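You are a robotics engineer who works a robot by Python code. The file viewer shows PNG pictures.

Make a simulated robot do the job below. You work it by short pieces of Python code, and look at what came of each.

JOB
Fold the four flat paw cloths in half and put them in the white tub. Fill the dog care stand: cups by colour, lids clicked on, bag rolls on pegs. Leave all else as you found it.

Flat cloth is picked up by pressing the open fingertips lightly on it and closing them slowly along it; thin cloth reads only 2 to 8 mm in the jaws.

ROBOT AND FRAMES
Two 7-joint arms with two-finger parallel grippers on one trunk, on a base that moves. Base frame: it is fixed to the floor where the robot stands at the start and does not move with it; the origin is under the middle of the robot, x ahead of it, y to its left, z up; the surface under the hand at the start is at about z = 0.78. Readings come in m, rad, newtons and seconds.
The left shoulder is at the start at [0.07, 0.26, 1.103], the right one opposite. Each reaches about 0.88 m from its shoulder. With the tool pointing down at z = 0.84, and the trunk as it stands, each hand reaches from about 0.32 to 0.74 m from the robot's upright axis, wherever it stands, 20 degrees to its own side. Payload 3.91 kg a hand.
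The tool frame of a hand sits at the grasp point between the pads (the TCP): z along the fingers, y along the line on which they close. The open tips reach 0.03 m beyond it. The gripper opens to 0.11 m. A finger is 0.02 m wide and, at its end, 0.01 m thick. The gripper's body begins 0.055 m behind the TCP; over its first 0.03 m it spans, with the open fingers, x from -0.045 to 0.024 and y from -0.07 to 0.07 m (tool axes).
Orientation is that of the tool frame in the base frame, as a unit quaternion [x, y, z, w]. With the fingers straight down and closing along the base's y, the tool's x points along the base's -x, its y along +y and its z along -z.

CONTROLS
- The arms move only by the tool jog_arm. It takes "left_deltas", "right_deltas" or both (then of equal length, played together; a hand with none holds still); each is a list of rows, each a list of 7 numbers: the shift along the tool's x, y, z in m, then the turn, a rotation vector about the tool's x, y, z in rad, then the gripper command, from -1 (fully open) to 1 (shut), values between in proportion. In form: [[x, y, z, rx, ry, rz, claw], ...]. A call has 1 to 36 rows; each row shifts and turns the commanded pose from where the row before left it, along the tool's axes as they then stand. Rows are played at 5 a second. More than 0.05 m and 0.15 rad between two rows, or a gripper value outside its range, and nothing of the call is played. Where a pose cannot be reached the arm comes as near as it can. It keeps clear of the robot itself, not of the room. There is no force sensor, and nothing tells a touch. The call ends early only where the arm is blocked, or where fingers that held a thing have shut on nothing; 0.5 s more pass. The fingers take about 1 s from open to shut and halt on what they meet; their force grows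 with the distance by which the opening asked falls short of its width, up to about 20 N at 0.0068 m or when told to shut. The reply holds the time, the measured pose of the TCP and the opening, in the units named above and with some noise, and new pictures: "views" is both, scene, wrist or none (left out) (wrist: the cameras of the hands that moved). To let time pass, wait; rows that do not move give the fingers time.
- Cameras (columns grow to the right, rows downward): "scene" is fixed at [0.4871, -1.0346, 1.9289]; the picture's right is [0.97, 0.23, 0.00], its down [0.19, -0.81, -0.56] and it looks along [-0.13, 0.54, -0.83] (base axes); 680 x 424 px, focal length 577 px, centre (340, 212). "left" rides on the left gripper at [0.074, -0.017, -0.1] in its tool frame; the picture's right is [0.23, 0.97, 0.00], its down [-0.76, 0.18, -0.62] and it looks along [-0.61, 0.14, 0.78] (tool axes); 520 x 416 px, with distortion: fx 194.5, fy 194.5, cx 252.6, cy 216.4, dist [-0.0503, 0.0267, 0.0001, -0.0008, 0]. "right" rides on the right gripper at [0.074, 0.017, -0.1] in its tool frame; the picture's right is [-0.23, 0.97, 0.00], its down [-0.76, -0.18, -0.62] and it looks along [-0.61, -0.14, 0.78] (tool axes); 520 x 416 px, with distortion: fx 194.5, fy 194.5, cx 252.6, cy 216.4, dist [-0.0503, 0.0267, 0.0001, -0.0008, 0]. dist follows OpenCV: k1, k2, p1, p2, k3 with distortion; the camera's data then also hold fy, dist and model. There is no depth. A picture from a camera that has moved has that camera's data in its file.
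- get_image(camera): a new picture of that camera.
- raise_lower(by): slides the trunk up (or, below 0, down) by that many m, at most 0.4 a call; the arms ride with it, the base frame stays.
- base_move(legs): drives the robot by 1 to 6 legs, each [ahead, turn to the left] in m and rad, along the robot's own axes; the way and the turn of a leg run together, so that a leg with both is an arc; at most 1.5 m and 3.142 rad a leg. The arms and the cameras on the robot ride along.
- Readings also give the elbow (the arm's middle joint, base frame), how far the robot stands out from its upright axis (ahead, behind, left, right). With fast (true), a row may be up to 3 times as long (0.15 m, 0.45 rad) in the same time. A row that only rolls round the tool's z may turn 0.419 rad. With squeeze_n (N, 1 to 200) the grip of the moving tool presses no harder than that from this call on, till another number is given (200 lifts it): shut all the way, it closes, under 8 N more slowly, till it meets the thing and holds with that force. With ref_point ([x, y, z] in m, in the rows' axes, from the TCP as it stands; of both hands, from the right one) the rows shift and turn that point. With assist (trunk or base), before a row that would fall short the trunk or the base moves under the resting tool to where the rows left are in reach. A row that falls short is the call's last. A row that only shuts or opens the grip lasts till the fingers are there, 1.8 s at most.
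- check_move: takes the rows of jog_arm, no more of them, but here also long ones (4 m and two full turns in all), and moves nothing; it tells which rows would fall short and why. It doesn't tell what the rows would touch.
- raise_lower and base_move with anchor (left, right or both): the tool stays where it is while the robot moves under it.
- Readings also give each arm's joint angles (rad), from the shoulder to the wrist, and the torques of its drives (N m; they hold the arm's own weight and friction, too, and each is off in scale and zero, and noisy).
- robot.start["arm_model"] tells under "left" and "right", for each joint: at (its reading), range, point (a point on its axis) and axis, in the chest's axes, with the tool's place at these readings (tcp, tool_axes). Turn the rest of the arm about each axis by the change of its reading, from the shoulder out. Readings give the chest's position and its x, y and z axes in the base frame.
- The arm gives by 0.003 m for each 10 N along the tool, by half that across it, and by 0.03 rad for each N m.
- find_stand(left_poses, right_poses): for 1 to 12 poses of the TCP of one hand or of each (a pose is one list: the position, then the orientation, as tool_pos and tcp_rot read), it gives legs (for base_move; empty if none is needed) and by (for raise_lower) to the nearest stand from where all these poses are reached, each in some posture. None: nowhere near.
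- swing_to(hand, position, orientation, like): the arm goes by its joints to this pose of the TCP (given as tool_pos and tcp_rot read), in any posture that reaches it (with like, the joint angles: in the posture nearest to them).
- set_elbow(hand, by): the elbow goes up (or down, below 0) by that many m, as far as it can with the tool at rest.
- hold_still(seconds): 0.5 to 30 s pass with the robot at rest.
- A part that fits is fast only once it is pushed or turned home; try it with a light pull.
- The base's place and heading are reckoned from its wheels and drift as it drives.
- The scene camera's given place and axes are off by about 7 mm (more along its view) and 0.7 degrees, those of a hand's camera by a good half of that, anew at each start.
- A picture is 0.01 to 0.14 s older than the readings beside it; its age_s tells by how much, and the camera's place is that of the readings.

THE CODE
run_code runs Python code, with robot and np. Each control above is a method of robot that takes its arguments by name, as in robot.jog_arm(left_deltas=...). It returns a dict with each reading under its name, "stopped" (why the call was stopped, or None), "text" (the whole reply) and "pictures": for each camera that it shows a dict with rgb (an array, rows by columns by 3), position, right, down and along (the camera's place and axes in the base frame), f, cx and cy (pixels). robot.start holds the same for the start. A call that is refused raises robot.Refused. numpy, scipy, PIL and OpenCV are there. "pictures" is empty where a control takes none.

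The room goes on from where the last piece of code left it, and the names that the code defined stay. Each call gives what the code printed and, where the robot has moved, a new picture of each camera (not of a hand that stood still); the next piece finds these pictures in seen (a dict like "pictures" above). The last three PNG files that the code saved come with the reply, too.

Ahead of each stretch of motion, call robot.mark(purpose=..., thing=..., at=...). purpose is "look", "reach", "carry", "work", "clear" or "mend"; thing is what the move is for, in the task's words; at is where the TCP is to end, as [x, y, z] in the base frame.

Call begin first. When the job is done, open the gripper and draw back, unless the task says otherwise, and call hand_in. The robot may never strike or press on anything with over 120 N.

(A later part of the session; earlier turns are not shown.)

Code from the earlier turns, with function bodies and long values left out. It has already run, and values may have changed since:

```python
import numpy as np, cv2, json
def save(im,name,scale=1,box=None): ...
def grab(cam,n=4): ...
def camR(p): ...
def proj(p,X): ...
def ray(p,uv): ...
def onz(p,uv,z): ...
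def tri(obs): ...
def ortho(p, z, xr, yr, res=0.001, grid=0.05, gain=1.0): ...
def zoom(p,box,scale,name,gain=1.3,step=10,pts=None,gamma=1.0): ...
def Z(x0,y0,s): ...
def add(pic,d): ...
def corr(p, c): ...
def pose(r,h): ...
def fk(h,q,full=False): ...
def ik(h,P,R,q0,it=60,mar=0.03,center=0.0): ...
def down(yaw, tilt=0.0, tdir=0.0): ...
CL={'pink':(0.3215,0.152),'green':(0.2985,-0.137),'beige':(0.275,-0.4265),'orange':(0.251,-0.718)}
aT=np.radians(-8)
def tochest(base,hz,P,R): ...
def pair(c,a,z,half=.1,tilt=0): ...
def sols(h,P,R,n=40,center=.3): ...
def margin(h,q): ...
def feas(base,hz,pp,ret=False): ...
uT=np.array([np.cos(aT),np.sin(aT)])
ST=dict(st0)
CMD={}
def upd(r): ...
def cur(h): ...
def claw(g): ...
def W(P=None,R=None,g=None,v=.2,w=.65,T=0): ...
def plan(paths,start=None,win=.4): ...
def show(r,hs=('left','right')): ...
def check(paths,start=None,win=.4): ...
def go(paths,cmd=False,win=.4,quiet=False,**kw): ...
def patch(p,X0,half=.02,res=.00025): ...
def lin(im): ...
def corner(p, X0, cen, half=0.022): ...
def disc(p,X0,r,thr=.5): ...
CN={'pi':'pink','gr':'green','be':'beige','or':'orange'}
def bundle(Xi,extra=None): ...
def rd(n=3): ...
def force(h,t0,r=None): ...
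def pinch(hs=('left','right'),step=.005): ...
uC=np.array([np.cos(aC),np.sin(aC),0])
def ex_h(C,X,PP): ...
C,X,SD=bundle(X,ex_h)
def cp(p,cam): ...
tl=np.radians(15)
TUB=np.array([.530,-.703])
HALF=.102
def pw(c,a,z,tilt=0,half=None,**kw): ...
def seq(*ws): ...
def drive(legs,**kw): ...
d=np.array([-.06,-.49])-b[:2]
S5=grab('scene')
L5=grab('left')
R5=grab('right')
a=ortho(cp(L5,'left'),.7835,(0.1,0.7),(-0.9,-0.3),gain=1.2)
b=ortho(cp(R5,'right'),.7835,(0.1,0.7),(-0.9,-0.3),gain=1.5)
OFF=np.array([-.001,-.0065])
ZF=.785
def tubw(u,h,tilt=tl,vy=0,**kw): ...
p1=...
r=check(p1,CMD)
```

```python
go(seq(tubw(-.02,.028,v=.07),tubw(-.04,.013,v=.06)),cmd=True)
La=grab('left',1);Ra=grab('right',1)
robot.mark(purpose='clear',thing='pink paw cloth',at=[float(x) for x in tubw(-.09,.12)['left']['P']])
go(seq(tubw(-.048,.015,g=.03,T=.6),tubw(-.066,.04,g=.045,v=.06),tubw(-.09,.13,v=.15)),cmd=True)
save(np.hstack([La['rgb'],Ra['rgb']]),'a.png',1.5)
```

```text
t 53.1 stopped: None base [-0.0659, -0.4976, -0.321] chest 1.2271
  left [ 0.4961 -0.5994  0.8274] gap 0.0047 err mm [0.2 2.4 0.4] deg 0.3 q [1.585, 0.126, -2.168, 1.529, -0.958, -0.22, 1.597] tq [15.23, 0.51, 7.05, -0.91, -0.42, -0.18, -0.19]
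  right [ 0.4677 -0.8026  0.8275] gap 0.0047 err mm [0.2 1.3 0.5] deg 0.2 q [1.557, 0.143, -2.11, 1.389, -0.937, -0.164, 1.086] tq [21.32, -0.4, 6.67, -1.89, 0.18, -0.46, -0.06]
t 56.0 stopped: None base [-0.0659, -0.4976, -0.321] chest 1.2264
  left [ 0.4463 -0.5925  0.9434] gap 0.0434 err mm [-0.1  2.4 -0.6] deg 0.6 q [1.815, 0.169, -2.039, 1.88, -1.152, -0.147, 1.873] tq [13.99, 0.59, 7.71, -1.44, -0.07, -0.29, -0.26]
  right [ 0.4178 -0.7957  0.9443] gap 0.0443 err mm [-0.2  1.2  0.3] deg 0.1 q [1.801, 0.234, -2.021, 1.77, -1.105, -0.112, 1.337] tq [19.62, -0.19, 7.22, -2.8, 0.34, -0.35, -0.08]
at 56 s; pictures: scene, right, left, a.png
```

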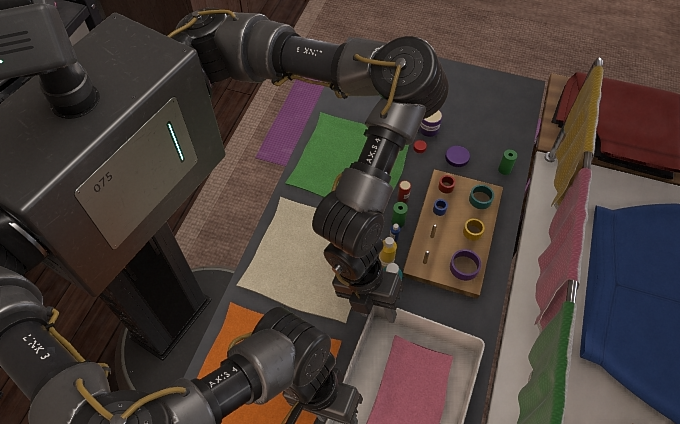

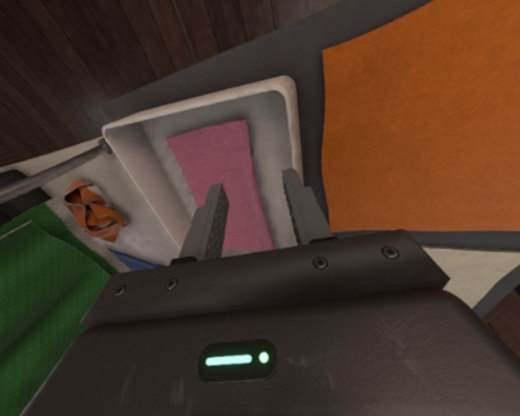

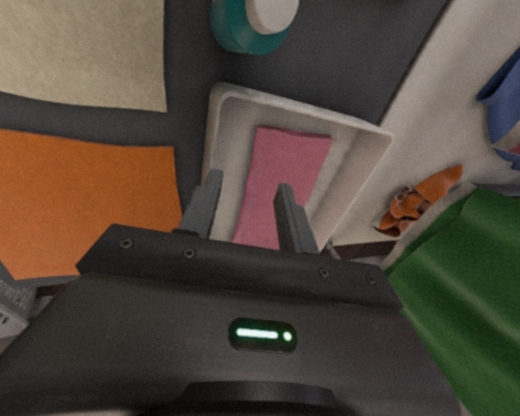

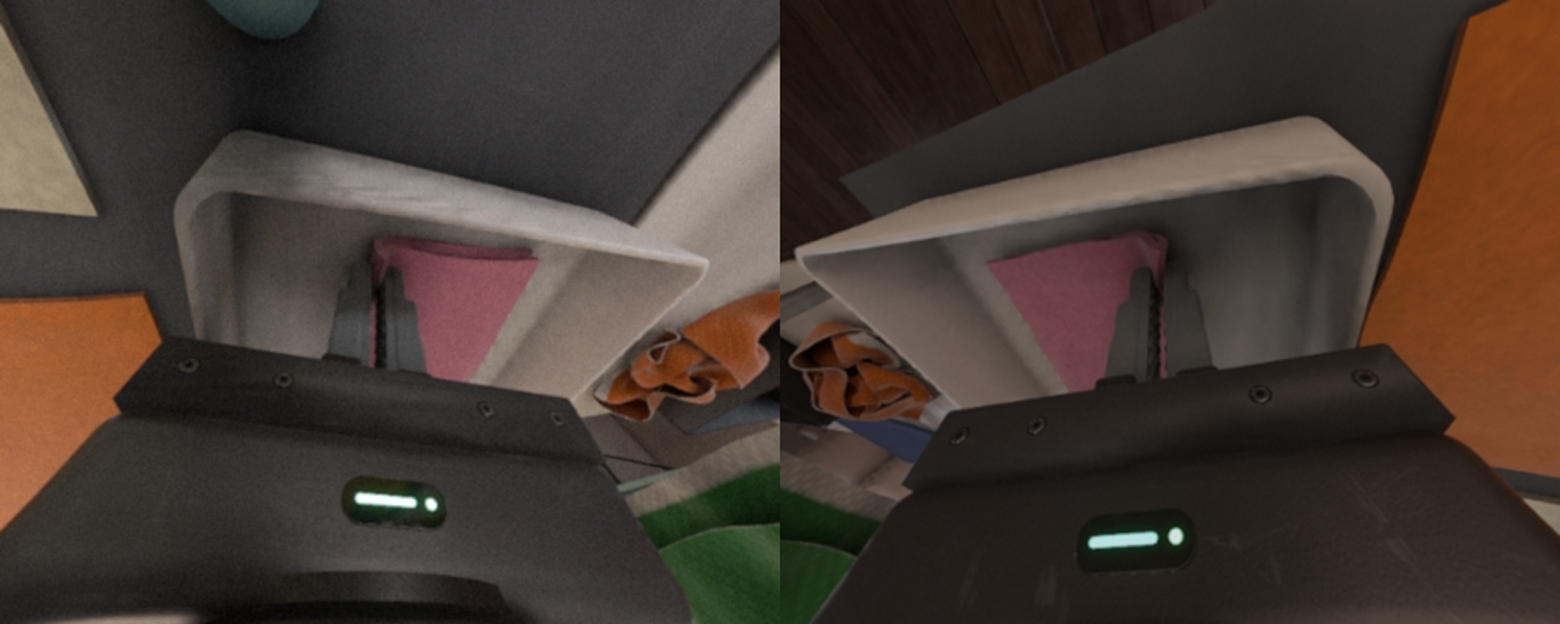

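```python
S6=grab('scene',2);L6=grab('left',2);R6=grab('right',2)
def tubview(L,R,S,z,name='a.png'):
    save(np.hstack([ortho(cp(p,h),z,(0.37,0.7),(-0.9,-0.5),gain=g) for p,h,g in((L,'left',1.3),(R,'right',1.6),(S,'scene',1.1))]),name,1.3)
tubview(L6,R6,S6,.792)
def pinchpts(n,off):
    k=n[:2]; l=(X[k+'FL']+X[k+'NL'])[:2]/2; r=(X[k+'FR']+X[k+'NR'])[:2]/2
    d=l-r; a=np.arctan2(-d[0],d[1]); v=d/np.linalg.norm(d)
    return (l+r)/2-.003*v+off,a
c,a=pinchpts('orange',OFF); print(c,np.degrees(a))
pth=seq(pw(c+[.06,0],a,.93,g=.048),pw(c,a,.875),pw(c,a,.85,v=.1))
r=check(pth)
if 'every row' in r['text']:
    robot.mark(purpose='reach',thing='orange paw cloth',at=[float(x) for x in pw(c,a,.812)['left']['P']])
    go(pth)
```

```text
[ 0.24915723 -0.72324417] -5.436065542155963
9 rows: every row is in reach
t 58.9 stopped: None base [-0.0659, -0.4976, -0.321] chest 1.2258
  left [ 0.2589 -0.6217  0.8505] gap 0.0465 err mm [0.1 0.  0.5] deg 0.4 q [1.574, -0.075, -2.019, 2.005, -1.131, -0.194, 2.258] tq [12.68, 0.89, 8.5, 0.73, -0.03, 0.06, -0.24]
  right [ 0.2392 -0.825   0.8506] gap 0.0471 err mm [-0.3 -0.2  0.6] deg 0.4 q [1.634, 0.415, -2.124, 2.168, -1.117, -0.237, 1.464] tq [15.72, -1.63, 6.42, -0.51, 0.18, -0.32, -0.07]
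at 59 s; pictures: scene, right, left, a.png
```

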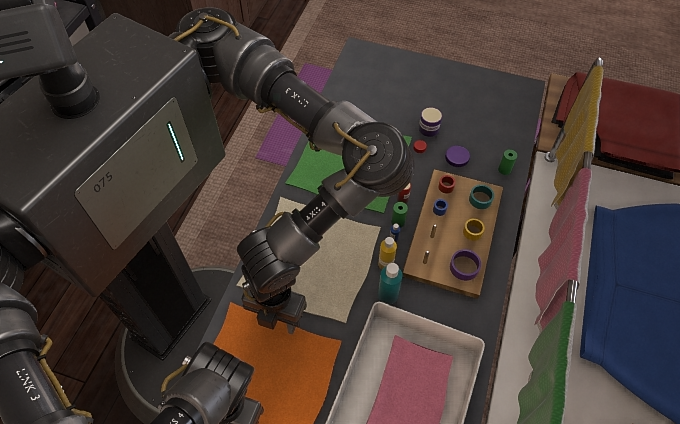

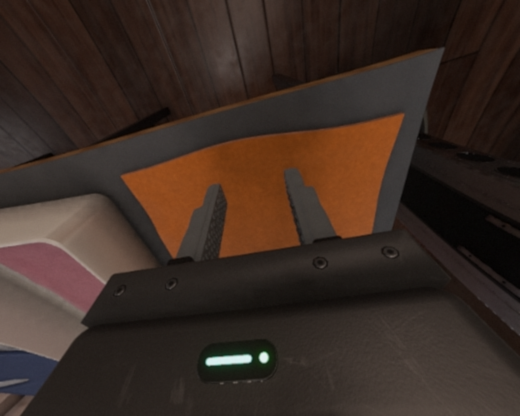

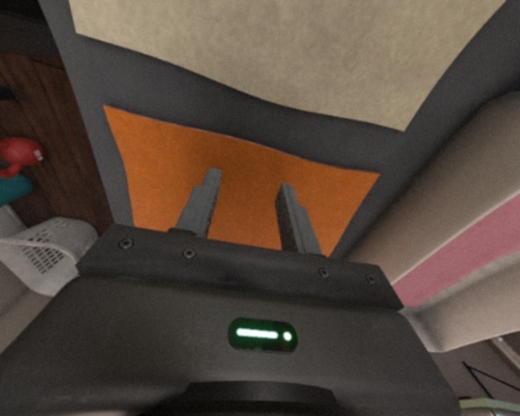

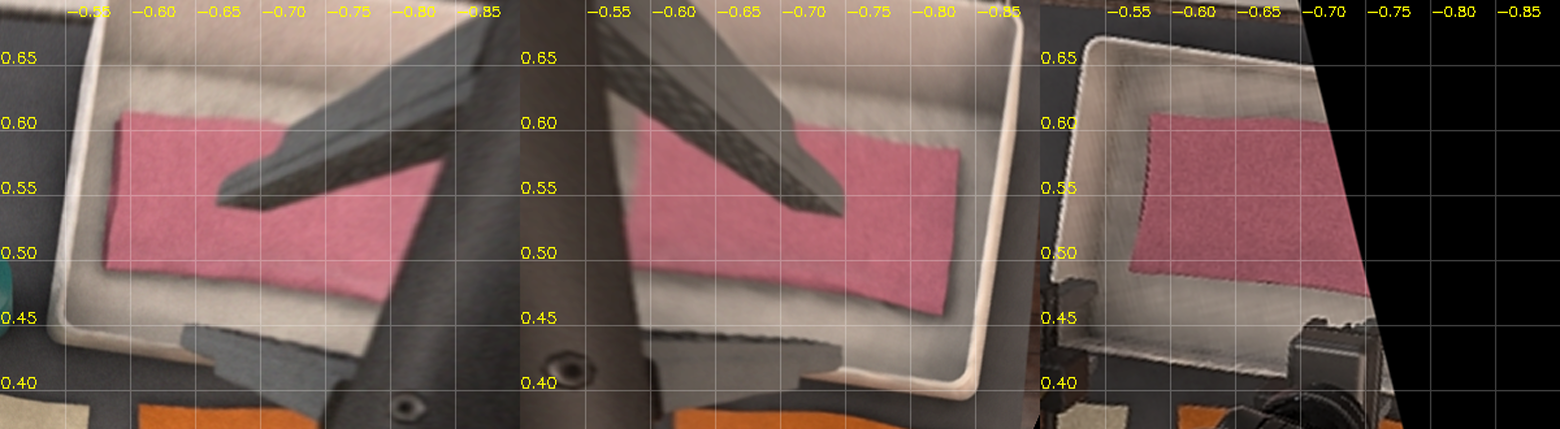

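```python
def measure(n,off):
    k=n[:2]; out={}
    for h,ks in(('left',('FL','NL')),('right',('FR','NR'))):
        pc=cp(grab(h,2),h)
        for s in ks:
            X0=X[k+s]+np.r_[off,0]; uv=corner(pc,X0,CL[n]+off); out[s]=onz(pc,uv,X0[2])[0]
            print(s,((out[s]-X0)*1000).round(1),end='; ')
    l=(out['FL']+out['NL'])[:2]/2; r=(out['FR']+out['NR'])[:2]/2; d=l-r; v=d/np.linalg.norm(d)
    return (l+r)/2-.003*v,np.arctan2(-d[0],d[1])
c2,a2=measure('orange',OFF); print(c2,np.degrees(a2))
if np.linalg.norm(c2-c)<.006:
    go(seq(pw(c2,a2,.825,v=.08),pw(c2,a2,.8115,v=.04)))
```

```text
FL [-0.2  0.1  0. ]; NL [ 1.7 -0.9  0. ]; FR [-0.4  1.1  0. ]; NR [-1.6  1.2  0. ]; [ 0.24900374 -0.72285959] -5.866296704646947
t 60.4 stopped: None base [-0.0659, -0.4976, -0.321] chest 1.2273
  left [ 0.2599 -0.6213  0.8142] gap 0.0465 err mm [0.5 0.1 2.7] deg 0.3 q [1.496, -0.087, -2.075, 1.918, -1.1, -0.239, 2.18] tq [10.79, -1.11, 6.49, 0.94, 0.32, 0.16, -0.2]
  right [ 0.2383 -0.8236  0.814 ] gap 0.0471 err mm [-0.3  0.7  2.5] deg 0.3 q [1.55, 0.403, -2.161, 2.091, -1.073, -0.304, 1.4] tq [14.28, -0.65, 4.87, 0.23, 0.22, -0.16, -0.05]
at 60 s; pictures: scene, right, left
```

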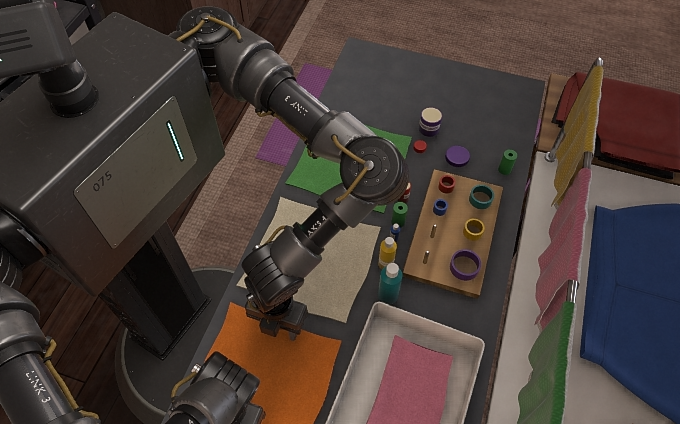

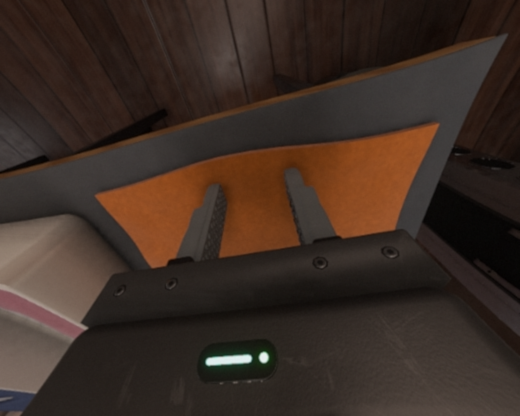

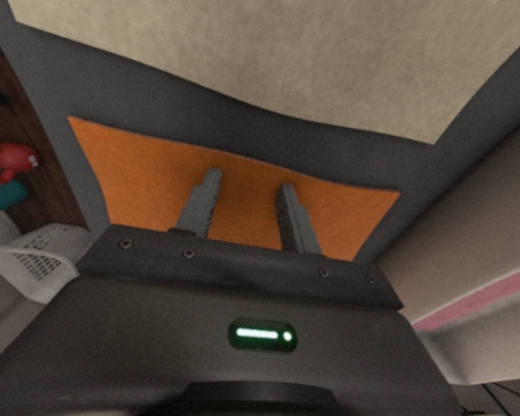

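```python
r=pinch()
if min(ST['left_finger_gap'],ST['right_finger_gap'])>.003:
    pth=seq(pw(c2,a2,.88,v=.1),pw(c2+.03*uC[:2],a2,.95,v=.13),pw(c2+.08*uC[:2],a2,1.0,v=.13))
    r=check(pth,CMD)
    if 'every row' in r['text']:
        robot.mark(purpose='work',thing='orange paw cloth',at=[float(x) for x in pth['left'][-1]['P']])
        go(pth,cmd=True)
```

```text
t 62.7 stopped: stopped in row 4 (left hand): the held thing left the tool; the commanded pose is now the measured one base [-0.0659, -0.4976, -0.321] chest 1.2268
  left [ 0.2592 -0.6217  0.8149] gap 0.0267 err mm [-0.2 -0.3  3.4] deg 0.2 q [1.497, -0.091, -2.072, 1.925, -1.107, -0.243, 2.194] tq [12.19, -1.23, 8.08, 1.29, 0.35, 0.21, -0.14]
  right [ 0.2382 -0.8237  0.8147] gap 0.0267 err mm [-0.4  0.6  3.2] deg 0.3 q [1.552, 0.403, -2.159, 2.096, -1.077, -0.298, 1.403] tq [15.47, -1.2, 6.17, 0.23, 0.15, -0.37, -0.05]
12 rows: every row is in reach
t 65.8 stopped: None base [-0.0659, -0.4976, -0.321] chest 1.2275
  left [ 0.3388 -0.6295  1.0032] gap 0.0 err mm [-0.3 -0.4  3.2] deg 0.3 q [1.918, 0.073, -1.878, 1.965, -1.161, 0.209, 2.105] tq [12.98, 1.8, 8.44, -1.14, 0.03, -0.11, -0.16]
  right [ 0.3167 -0.8297  1.0029] gap 0.0043 err mm [-1.5  2.3  2.9] deg 0.4 q [1.957, 0.393, -1.981, 2.026, -1.213, 0.204, 1.374] tq [16.9, -1.0, 7.27, -2.51, 0.25, -0.21, -0.06]
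at 66 s; pictures: scene, right, left
```

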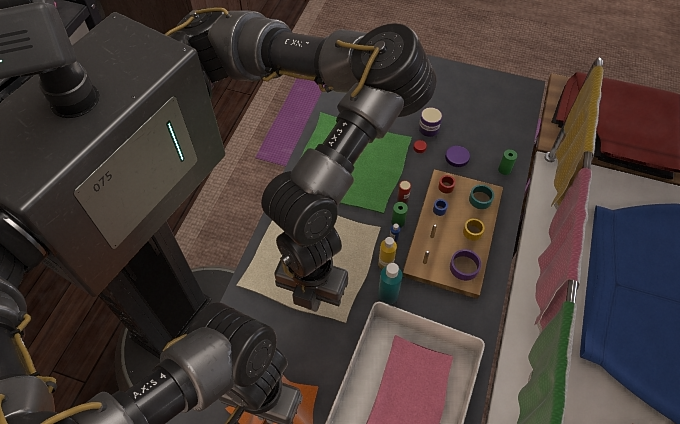

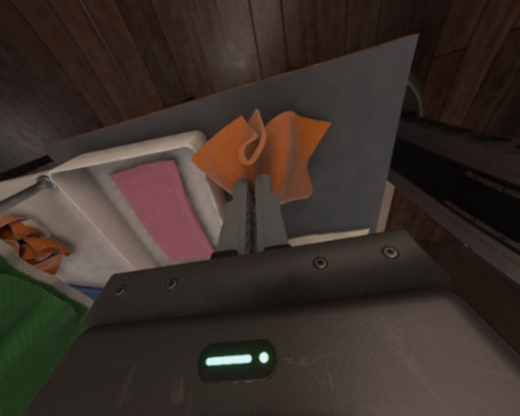

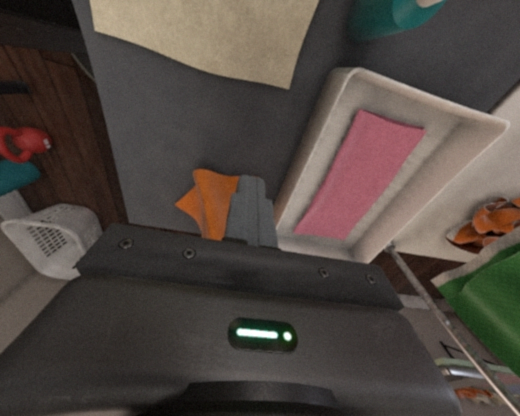

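```python
S7=grab('scene',2);L7=grab('left',2);R7=grab('right',2)
zoom(R7,(160,80,360,260),5,'a.png',gamma=.7)
zoom(L7,(150,140,300,260),6,'b.png',gamma=.8)
zoom(S7,(190,330,350,424),6,'c.png',gamma=.8)
```

```text
at 66 s; pictures: a.png, b.png, c.png
```

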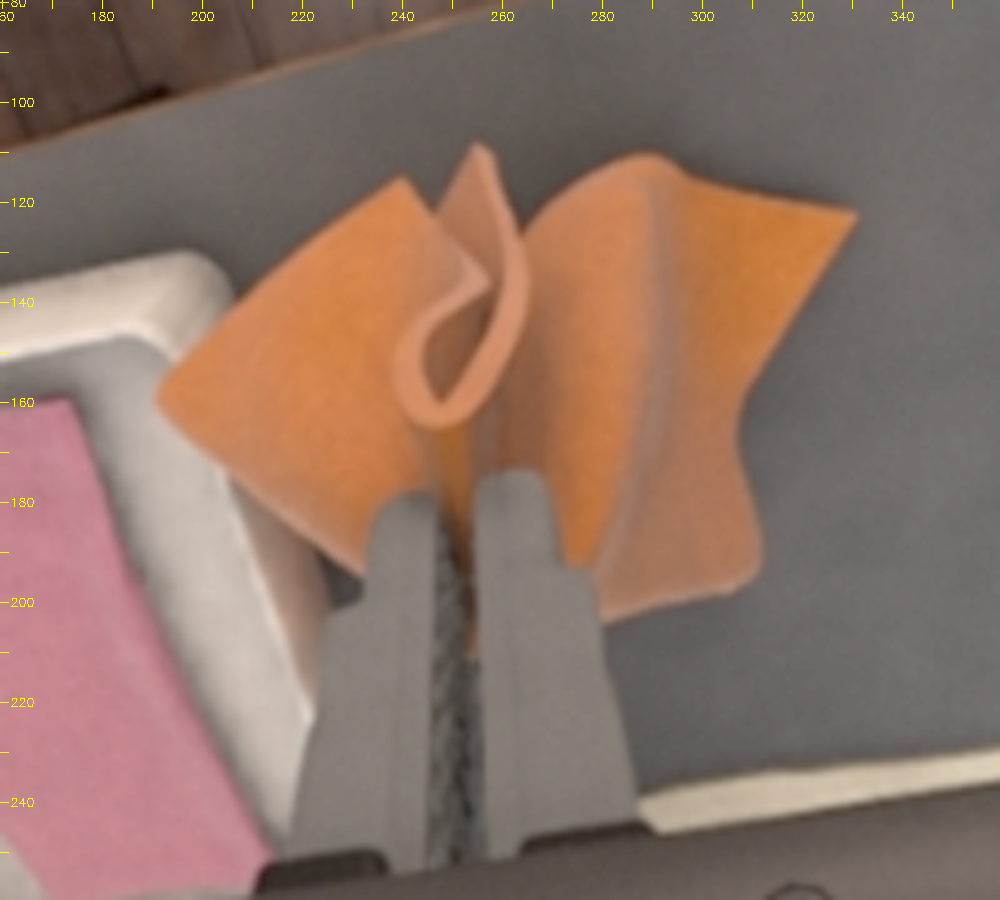

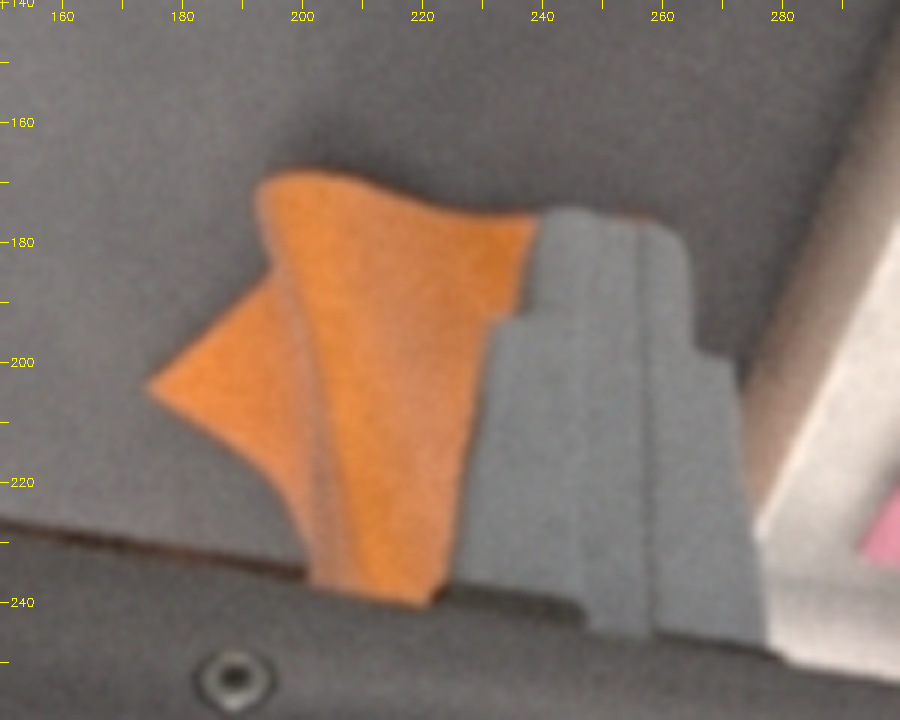

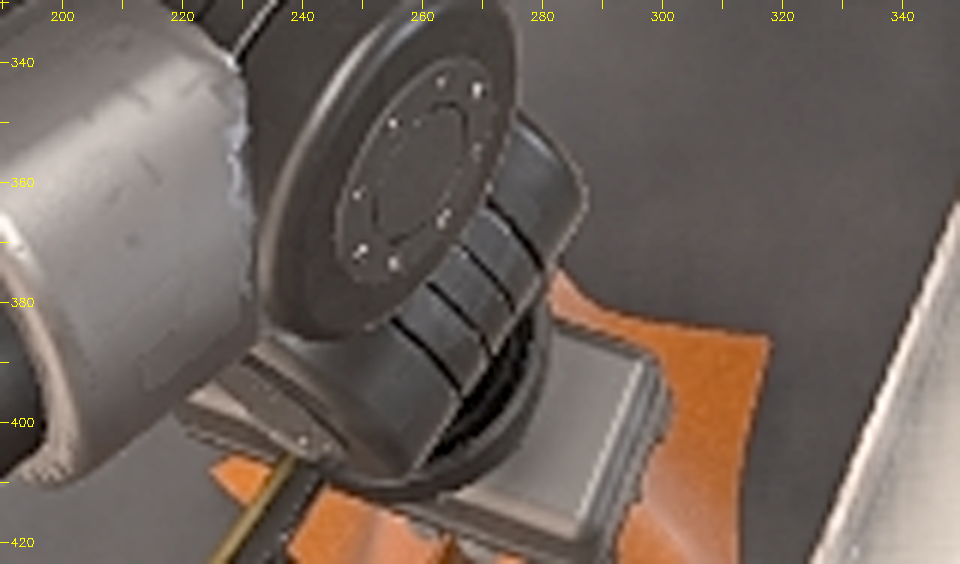

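```python
def sc(p):
    q=cp(p,'scene'); q['position']=q['position']+np.r_[OFF,0]; return q
l,r_,s_=cp(L7,'left'),cp(R7,'right'),sc(S7)
print('NL',tri([(l,np.array([174.,204])),(r_,np.array([331.,122.5])),(s_,np.array([224.5,407.5]))]))
print('bump',tri([(l,np.array([193.5,172])),(r_,np.array([311,194.]))]),tri([(l,np.array([195,169.5])),(s_,np.array([282,375.]))]))
print('FL',onz(s_,(318,386),.783), 'edge',onz(s_,[(305,384.5),(292,382.5)],.783),onz(l,[(238,176),(225,175),(210,170)],.783))
print('near bump',onz(r_,(290,110),.783),onz(r_,(290,110),.81),'kink',onz(r_,(308,165),.783))
```

```text
NL (array([ 0.20105387, -0.79475132,  0.78341419]), [array([-0.1, -0. ]), array([0. , 0.3]), array([0. , 0.3])])
bump (array([ 0.25443589, -0.69978622,  0.81861906]), [array([-0.1, -0. ]), array([-0.1,  0. ])]) (array([ 0.2714338 , -0.70730005,  0.7944146 ]), [array([11.8,  1.5]), array([-9.3, -4. ])])
FL [[ 0.36452376 -0.71139551  0.783     ]] edge [[ 0.33896336 -0.71463746  0.783     ]
 [ 0.31305618 -0.7169402   0.783     ]] [[ 0.32626083 -0.71577591  0.783     ]
 [ 0.30240347 -0.71681937  0.783     ]
 [ 0.27502007 -0.71032765  0.783     ]]
near bump [[ 0.25755852 -0.83183881  0.783     ]] [[ 0.26051351 -0.83764723  0.81      ]] kink [[ 0.24584264 -0.73637967  0.783     ]]
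at 66 s; pictures: none, as the robot has not moved
```

```python
RLo,RRo=pair(c2,a2,.9)['left'][1],pair(c2,a2,.9)['right'][1]
pth={'left':[W((.30,-.655,.98),RLo,.055),W((.258,-.69,.92),v=.1)],'right':[W((.282,-.885,.955),RRo,v=.08),W((.24,-.919,.88),v=.08)]}
r=check(pth)
if 'every row' in r['text']:
    robot.mark(purpose='mend',thing='orange paw cloth',at=[.24,-.919,.88])
    go(pth)
    S8=grab('scene',2);L8=grab('left',2);R8=grab('right',2)
    zoom(L8,(130,90,370,270),4,'a.png',gamma=.8); zoom(R8,(130,90,370,270),4,'b.png',gamma=.7)
```

```text
13 rows: every row is in reach
t 69.3 stopped: None base [-0.0659, -0.4976, -0.321] chest 1.2271
  left [ 0.2577 -0.6903  0.9198] gap 0.0549 err mm [-0.3 -0.3 -0.2] deg 0.0 q [1.744, -0.199, -1.916, 1.871, -1.138, 0.04, 2.267] tq [12.18, 2.48, 8.37, -0.42, 0.15, -0.1, -0.26]
  right [ 0.2401 -0.9199  0.8798] gap 0.0043 err mm [ 0.1 -0.9 -0.2] deg 0.3 q [1.752, 0.667, -2.173, 2.136, -1.108, -0.134, 1.178] tq [15.93, -1.88, 6.46, -0.69, 0.23, -0.2, -0.11]
at 69 s; pictures: scene, right, left, a.png, b.png
```

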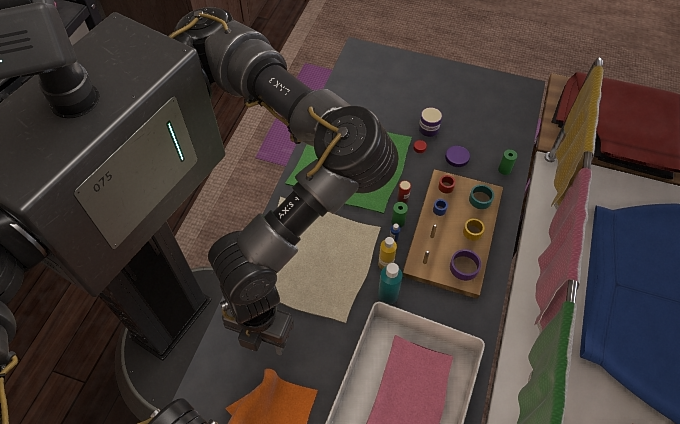

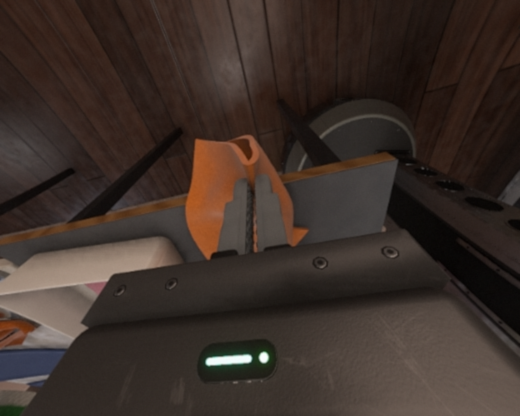

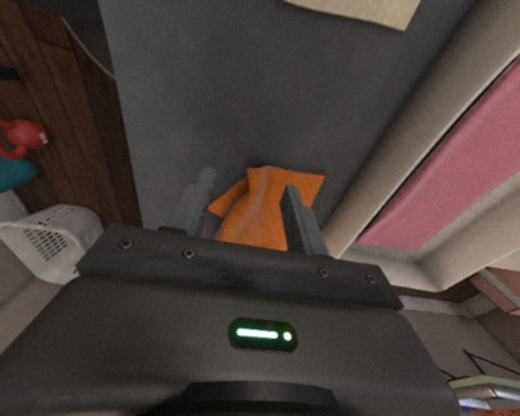

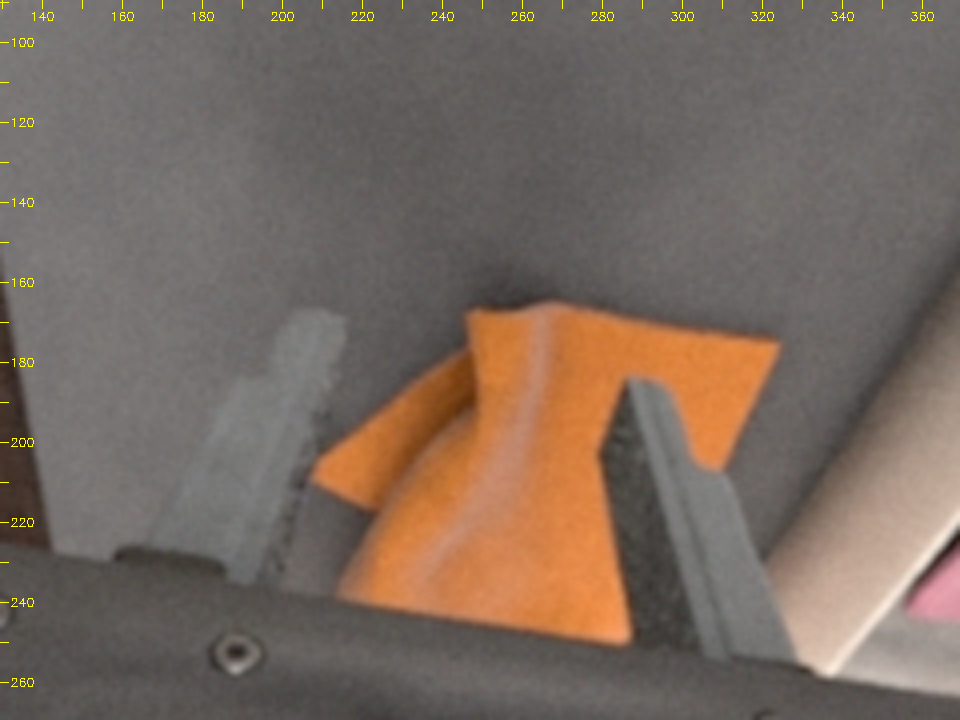

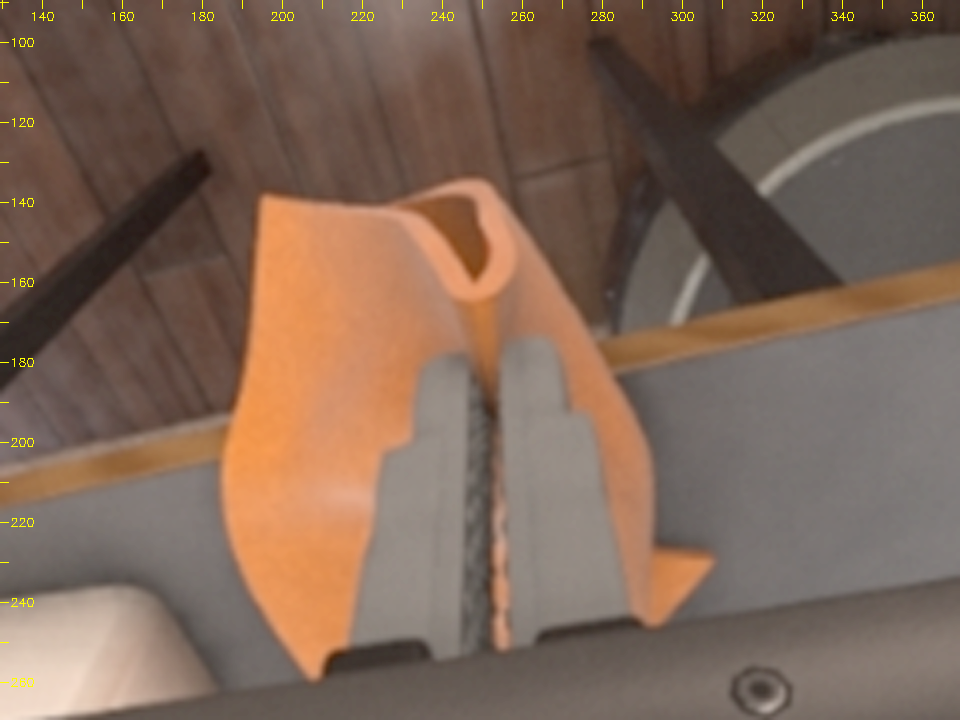

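```python
zoom(S8,(210,350,330,424),9,'a.png',gamma=.9,gain=1.2)
zoom(L8,(200,150,330,230),9,'b.png',gamma=1,gain=1.3)
l,r_,s_=cp(L8,'left'),cp(R8,'right'),sc(S8)
print('legs',onz(r_,[(279,100),(180,128)],0))
print('FL',onz(l,(324.5,175.5),.783),'NL',onz(l,(207,208),.783))
```

```text
legs [[ 1.40428100e-01 -8.36438392e-01  0.00000000e+00]
 [ 6.16112007e-01 -8.74954932e-01 -1.11022302e-16]]
FL [[ 0.36505965 -0.71911498  0.783     ]] NL [[ 0.20358165 -0.79564825  0.783     ]]
at 69 s; pictures: a.png, b.png
```

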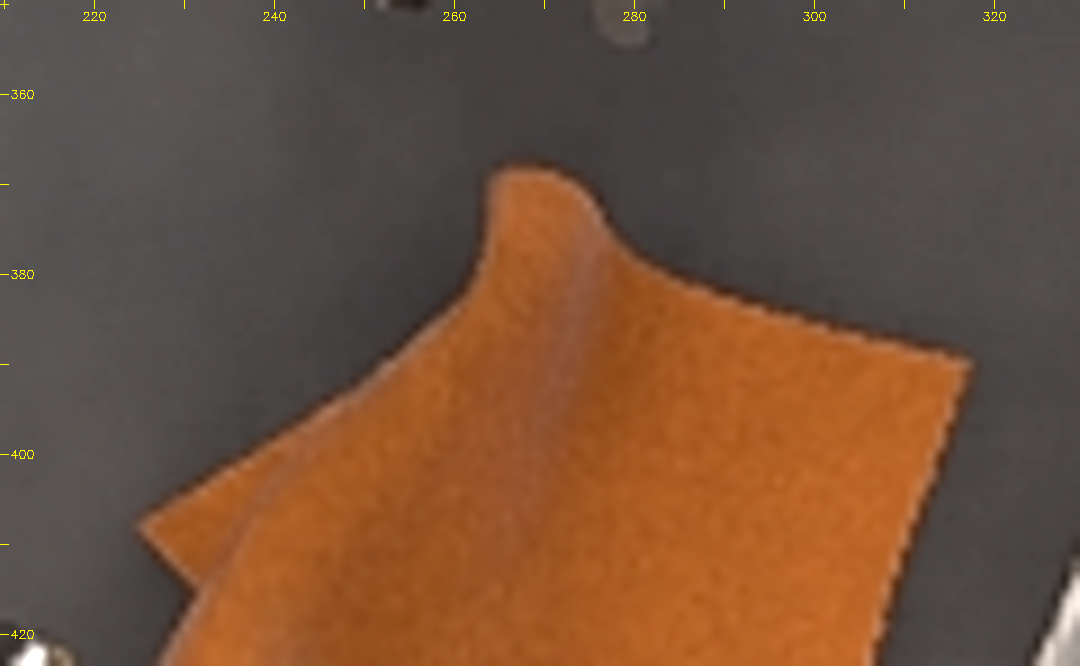

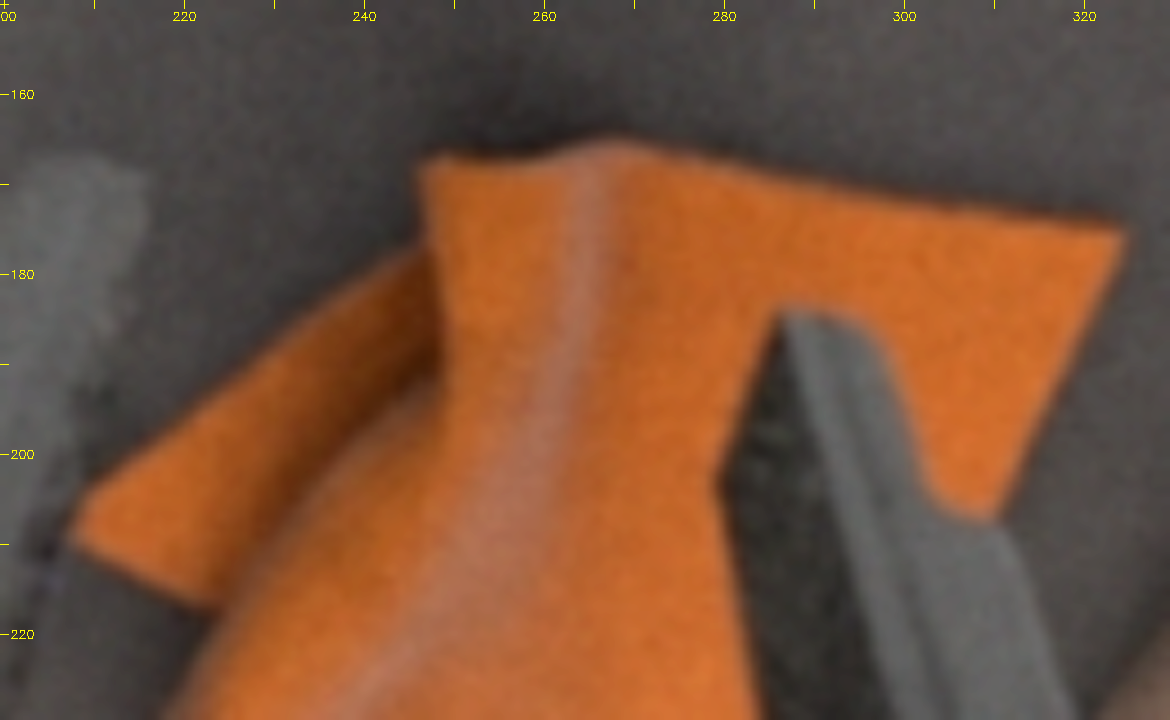

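```python
eL=np.array([(324.5,175.5),(310,173.5),(295,171),(282,168.3),(273,166),(267,165),(262,166.3),(257,167.5),(250,167),(246.5,167.5)])
eS=np.array([(317.5,390),(305,387),(293,383.5),(285,380.7),(280,378),(277,374.5),(275,371),(272,368.7),(268,367.8),(265,368.5),(263.7,371),(263.5,377)])
eSd=np.concatenate([np.linspace(a,b,20) for a,b in zip(eS[:-1],eS[1:])]); pts=[]
for u in eL:
    best=min(((np.abs(np.array(t[1])).sum(),t[0]) for t in(tri([(l,u),(s_,v)]) for v in eSd)),key=lambda x:x[0]); pts.append(best[1])
pts=np.array(pts); print(np.c_[pts,np.r_[0,np.cumsum(np.linalg.norm(np.diff(pts,axis=0),axis=1))]].round(4))
```

```text
[[ 0.3654 -0.7192  0.7826  0.    ]
 [ 0.3443 -0.7191  0.7825  0.0211]
 [ 0.3232 -0.7184  0.782   0.0422]
 [ 0.3047 -0.717   0.7818  0.0607]
 [ 0.2921 -0.715   0.7824  0.0736]
 [ 0.2831 -0.712   0.7886  0.0849]
 [ 0.2753 -0.708   0.8036  0.1023]
 [ 0.269  -0.7078  0.8094  0.1109]
 [ 0.2608 -0.7088  0.8081  0.1193]
 [ 0.2568 -0.7115  0.8047  0.1252]]
at 69 s; pictures: none, as the robot has not moved
```

```python
pth={'left':[W((.259,-.731,.87),RLo,.055,v=.1),W((.259,-.733,.819),v=.06)]}
r=check(pth)
if 'every row' in r['text']:
    robot.mark(purpose='mend',thing='orange paw cloth',at=[.259,-.733,.819])
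    go(pth); La=grab('left',1)
    r=pinch(('left',),step=.008)
    Lb=grab('left',1); save(np.hstack([La['rgb'][60:260,130:380],Lb['rgb'][60:260,130:380]]),'a.png',3)
```

```text
10 rows: every row is in reach
t 72.6 stopped: None base [-0.0659, -0.4976, -0.321] chest 1.2267
  left [ 0.2586 -0.7325  0.8196] gap 0.0549 err mm [-0.4  0.5  0.6] deg 0.2 q [1.487, -0.309, -2.005, 1.525, -1.134, -0.07, 2.054] tq [12.58, -0.11, 8.81, 0.44, -0.03, -0.06, -0.17]
t 79.8 stopped: None base [-0.0659, -0.4976, -0.321] chest 1.2267
  left [ 0.2589 -0.7325  0.8196] gap 0.0074 err mm [-0.1  0.5  0.6] deg 0.4 q [1.485, -0.307, -2.005, 1.525, -1.133, -0.07, 2.047] tq [11.89, -0.19, 7.96, 0.18, -0.01, 0.07, -0.25]
at 80 s; pictures: scene, left, a.png
```

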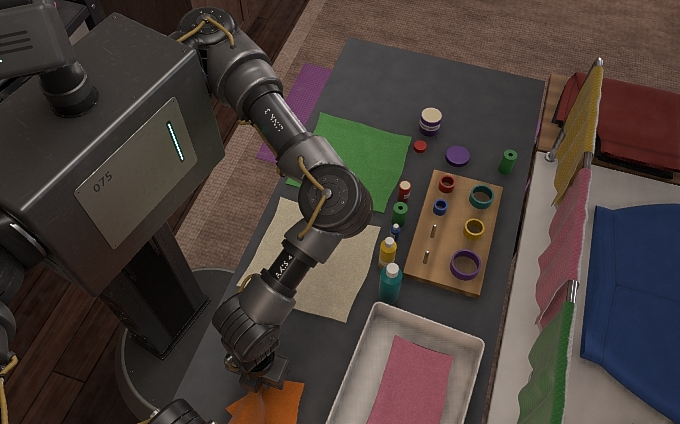

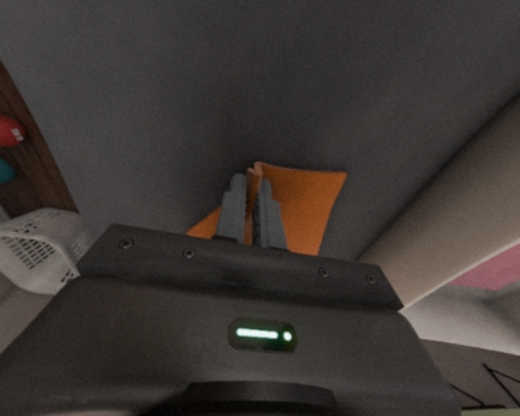

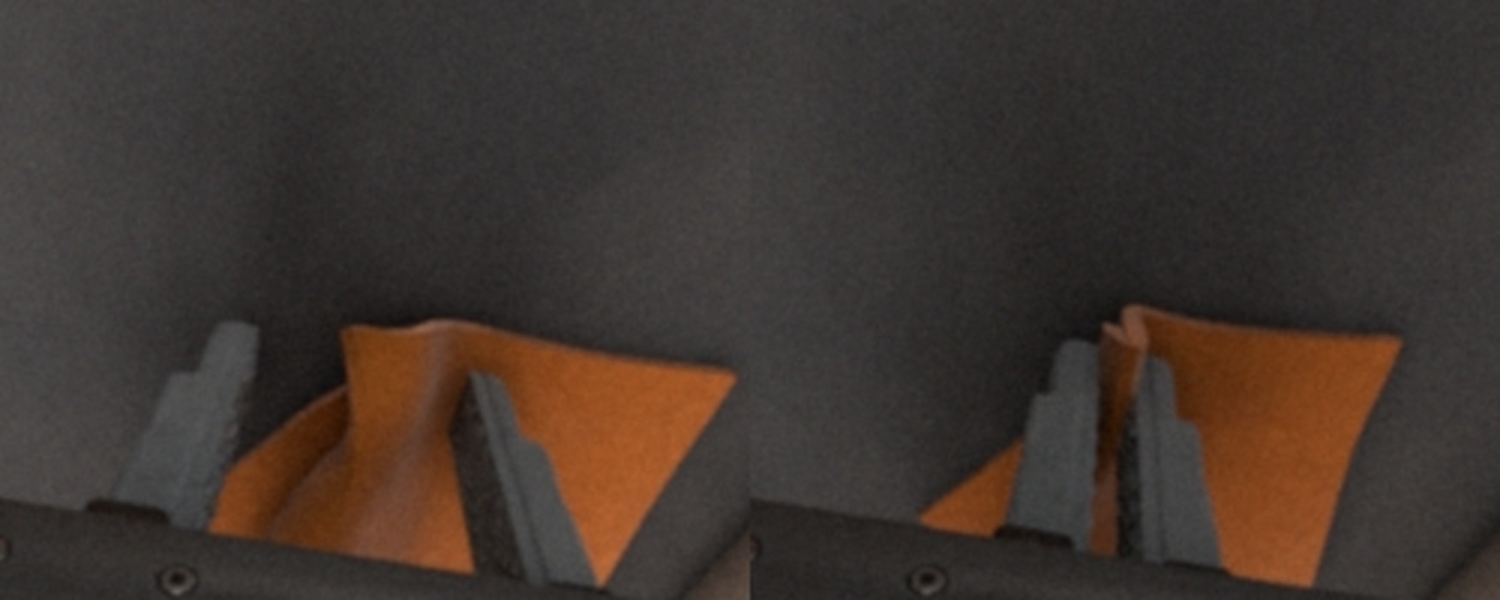

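```python
pth=seq(pw((.255,-.82),a2,.90,half=.099,v=.09),pw((.28,-.78),a2,.97,half=.1,v=.1),pw((.32,-.73),a2,1.0,half=.101,v=.1))
r=check(pth)
if 'every row' in r['text']:
    robot.mark(purpose='work',thing='orange paw cloth',at=[float(x) for x in pth['left'][-1]['P']])
    go(pth)
    La=grab('left',1);Ra=grab('right',1); save(np.hstack([La['rgb'][90:230,190:320],Ra['rgb'][90:230,190:320]]),'a.png',5)
```

```text
15 rows: every row is in reach
t 83.3 stopped: None base [-0.0659, -0.4976, -0.321] chest 1.227
  left [ 0.3286 -0.6302  1.0004] gap 0.0074 err mm [-1.7 -0.7  0.4] deg 0.4 q [1.902, 0.063, -1.855, 1.988, -1.178, 0.194, 2.14] tq [13.61, 3.33, 8.02, -0.54, -0.69, 0.27, -0.14]
  right [ 0.31   -0.8301  1.    ] gap 0.0043 err mm [0.3 0.4 0. ] deg 0.4 q [1.962, 0.4, -1.997, 2.049, -1.196, 0.204, 1.396] tq [17.01, -0.87, 6.37, -2.07, -0.37, -0.35, -0.09]
at 84 s; pictures: scene, right, left, a.png
```

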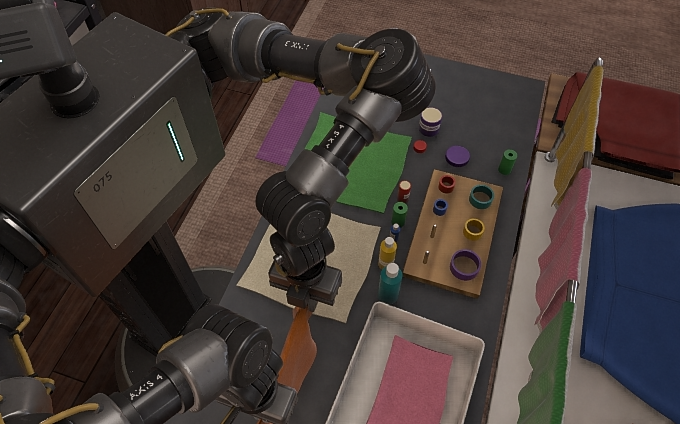

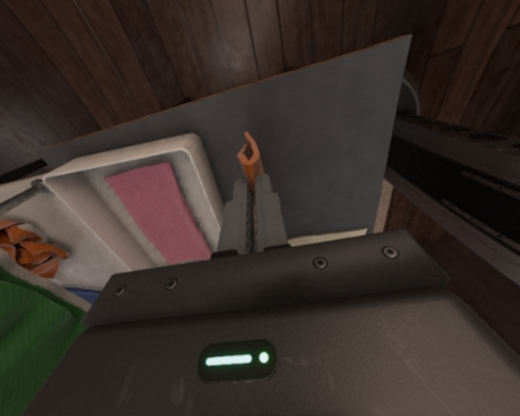

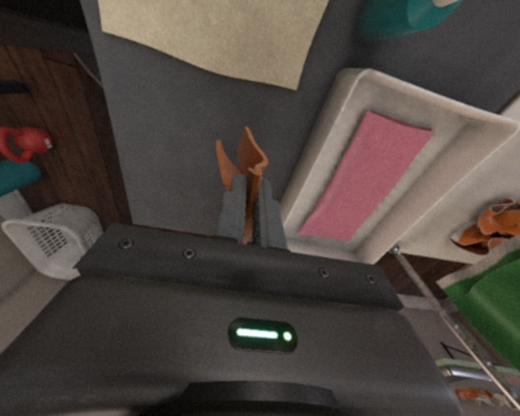

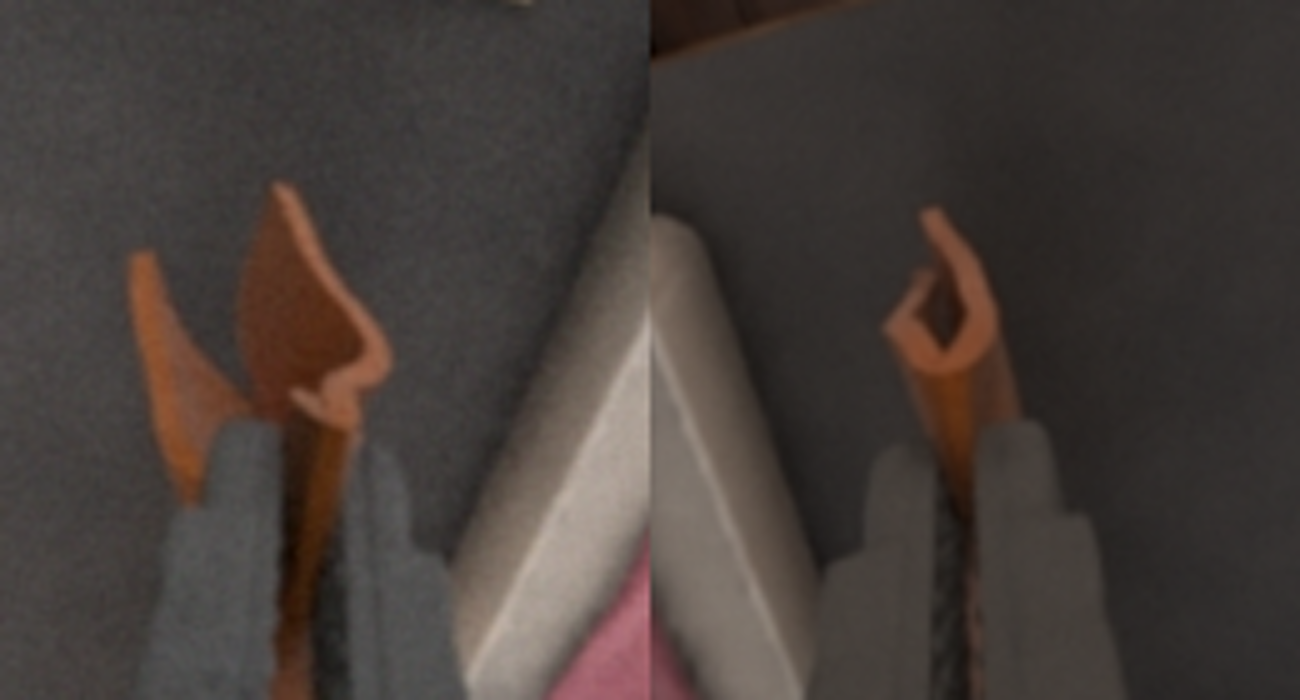

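```python
HALF=.101
p1=seq(tubw(-.04,.195,tilt=tl*.7,v=.14),tubw(.06,.175,v=.12),tubw(.088,.135,v=.08),tubw(.08,.112,v=.05),tubw(.03,.096,v=.06),tubw(.0,.072,v=.06))
r=check(p1,CMD)
if 'every row' in r['text']:
    robot.mark(purpose='carry',thing='orange paw cloth',at=[float(x) for x in tubw(-.055,.017)['left']['P']])
    go(p1,cmd=True)
    La=grab('left',1);Ra=grab('right',1); save(np.hstack([La['rgb'][90:260,180:340],Ra['rgb'][90:260,180:340]]),'a.png',4)
```

```text
26 rows: every row is in reach
t 89.7 stopped: None base [-0.0659, -0.4976, -0.321] chest 1.2253
  left [ 0.5345 -0.6078  0.887 ] gap 0.0074 err mm [-0.9  0.6  1. ] deg 0.5 q [1.676, 0.143, -2.1, 1.456, -1.035, -0.094, 1.515] tq [16.18, 2.34, 7.41, -1.13, -0.6, -0.49, -0.23]
  right [ 0.5071 -0.8078  0.8858] gap 0.004 err mm [-0.2  0.6 -0.2] deg 0.4 q [1.672, 0.093, -2.128, 1.274, -0.956, 0.021, 1.049] tq [21.35, -0.53, 5.77, -3.8, -0.01, -0.54, -0.06]
at 90 s; pictures: scene, right, left, a.png
```

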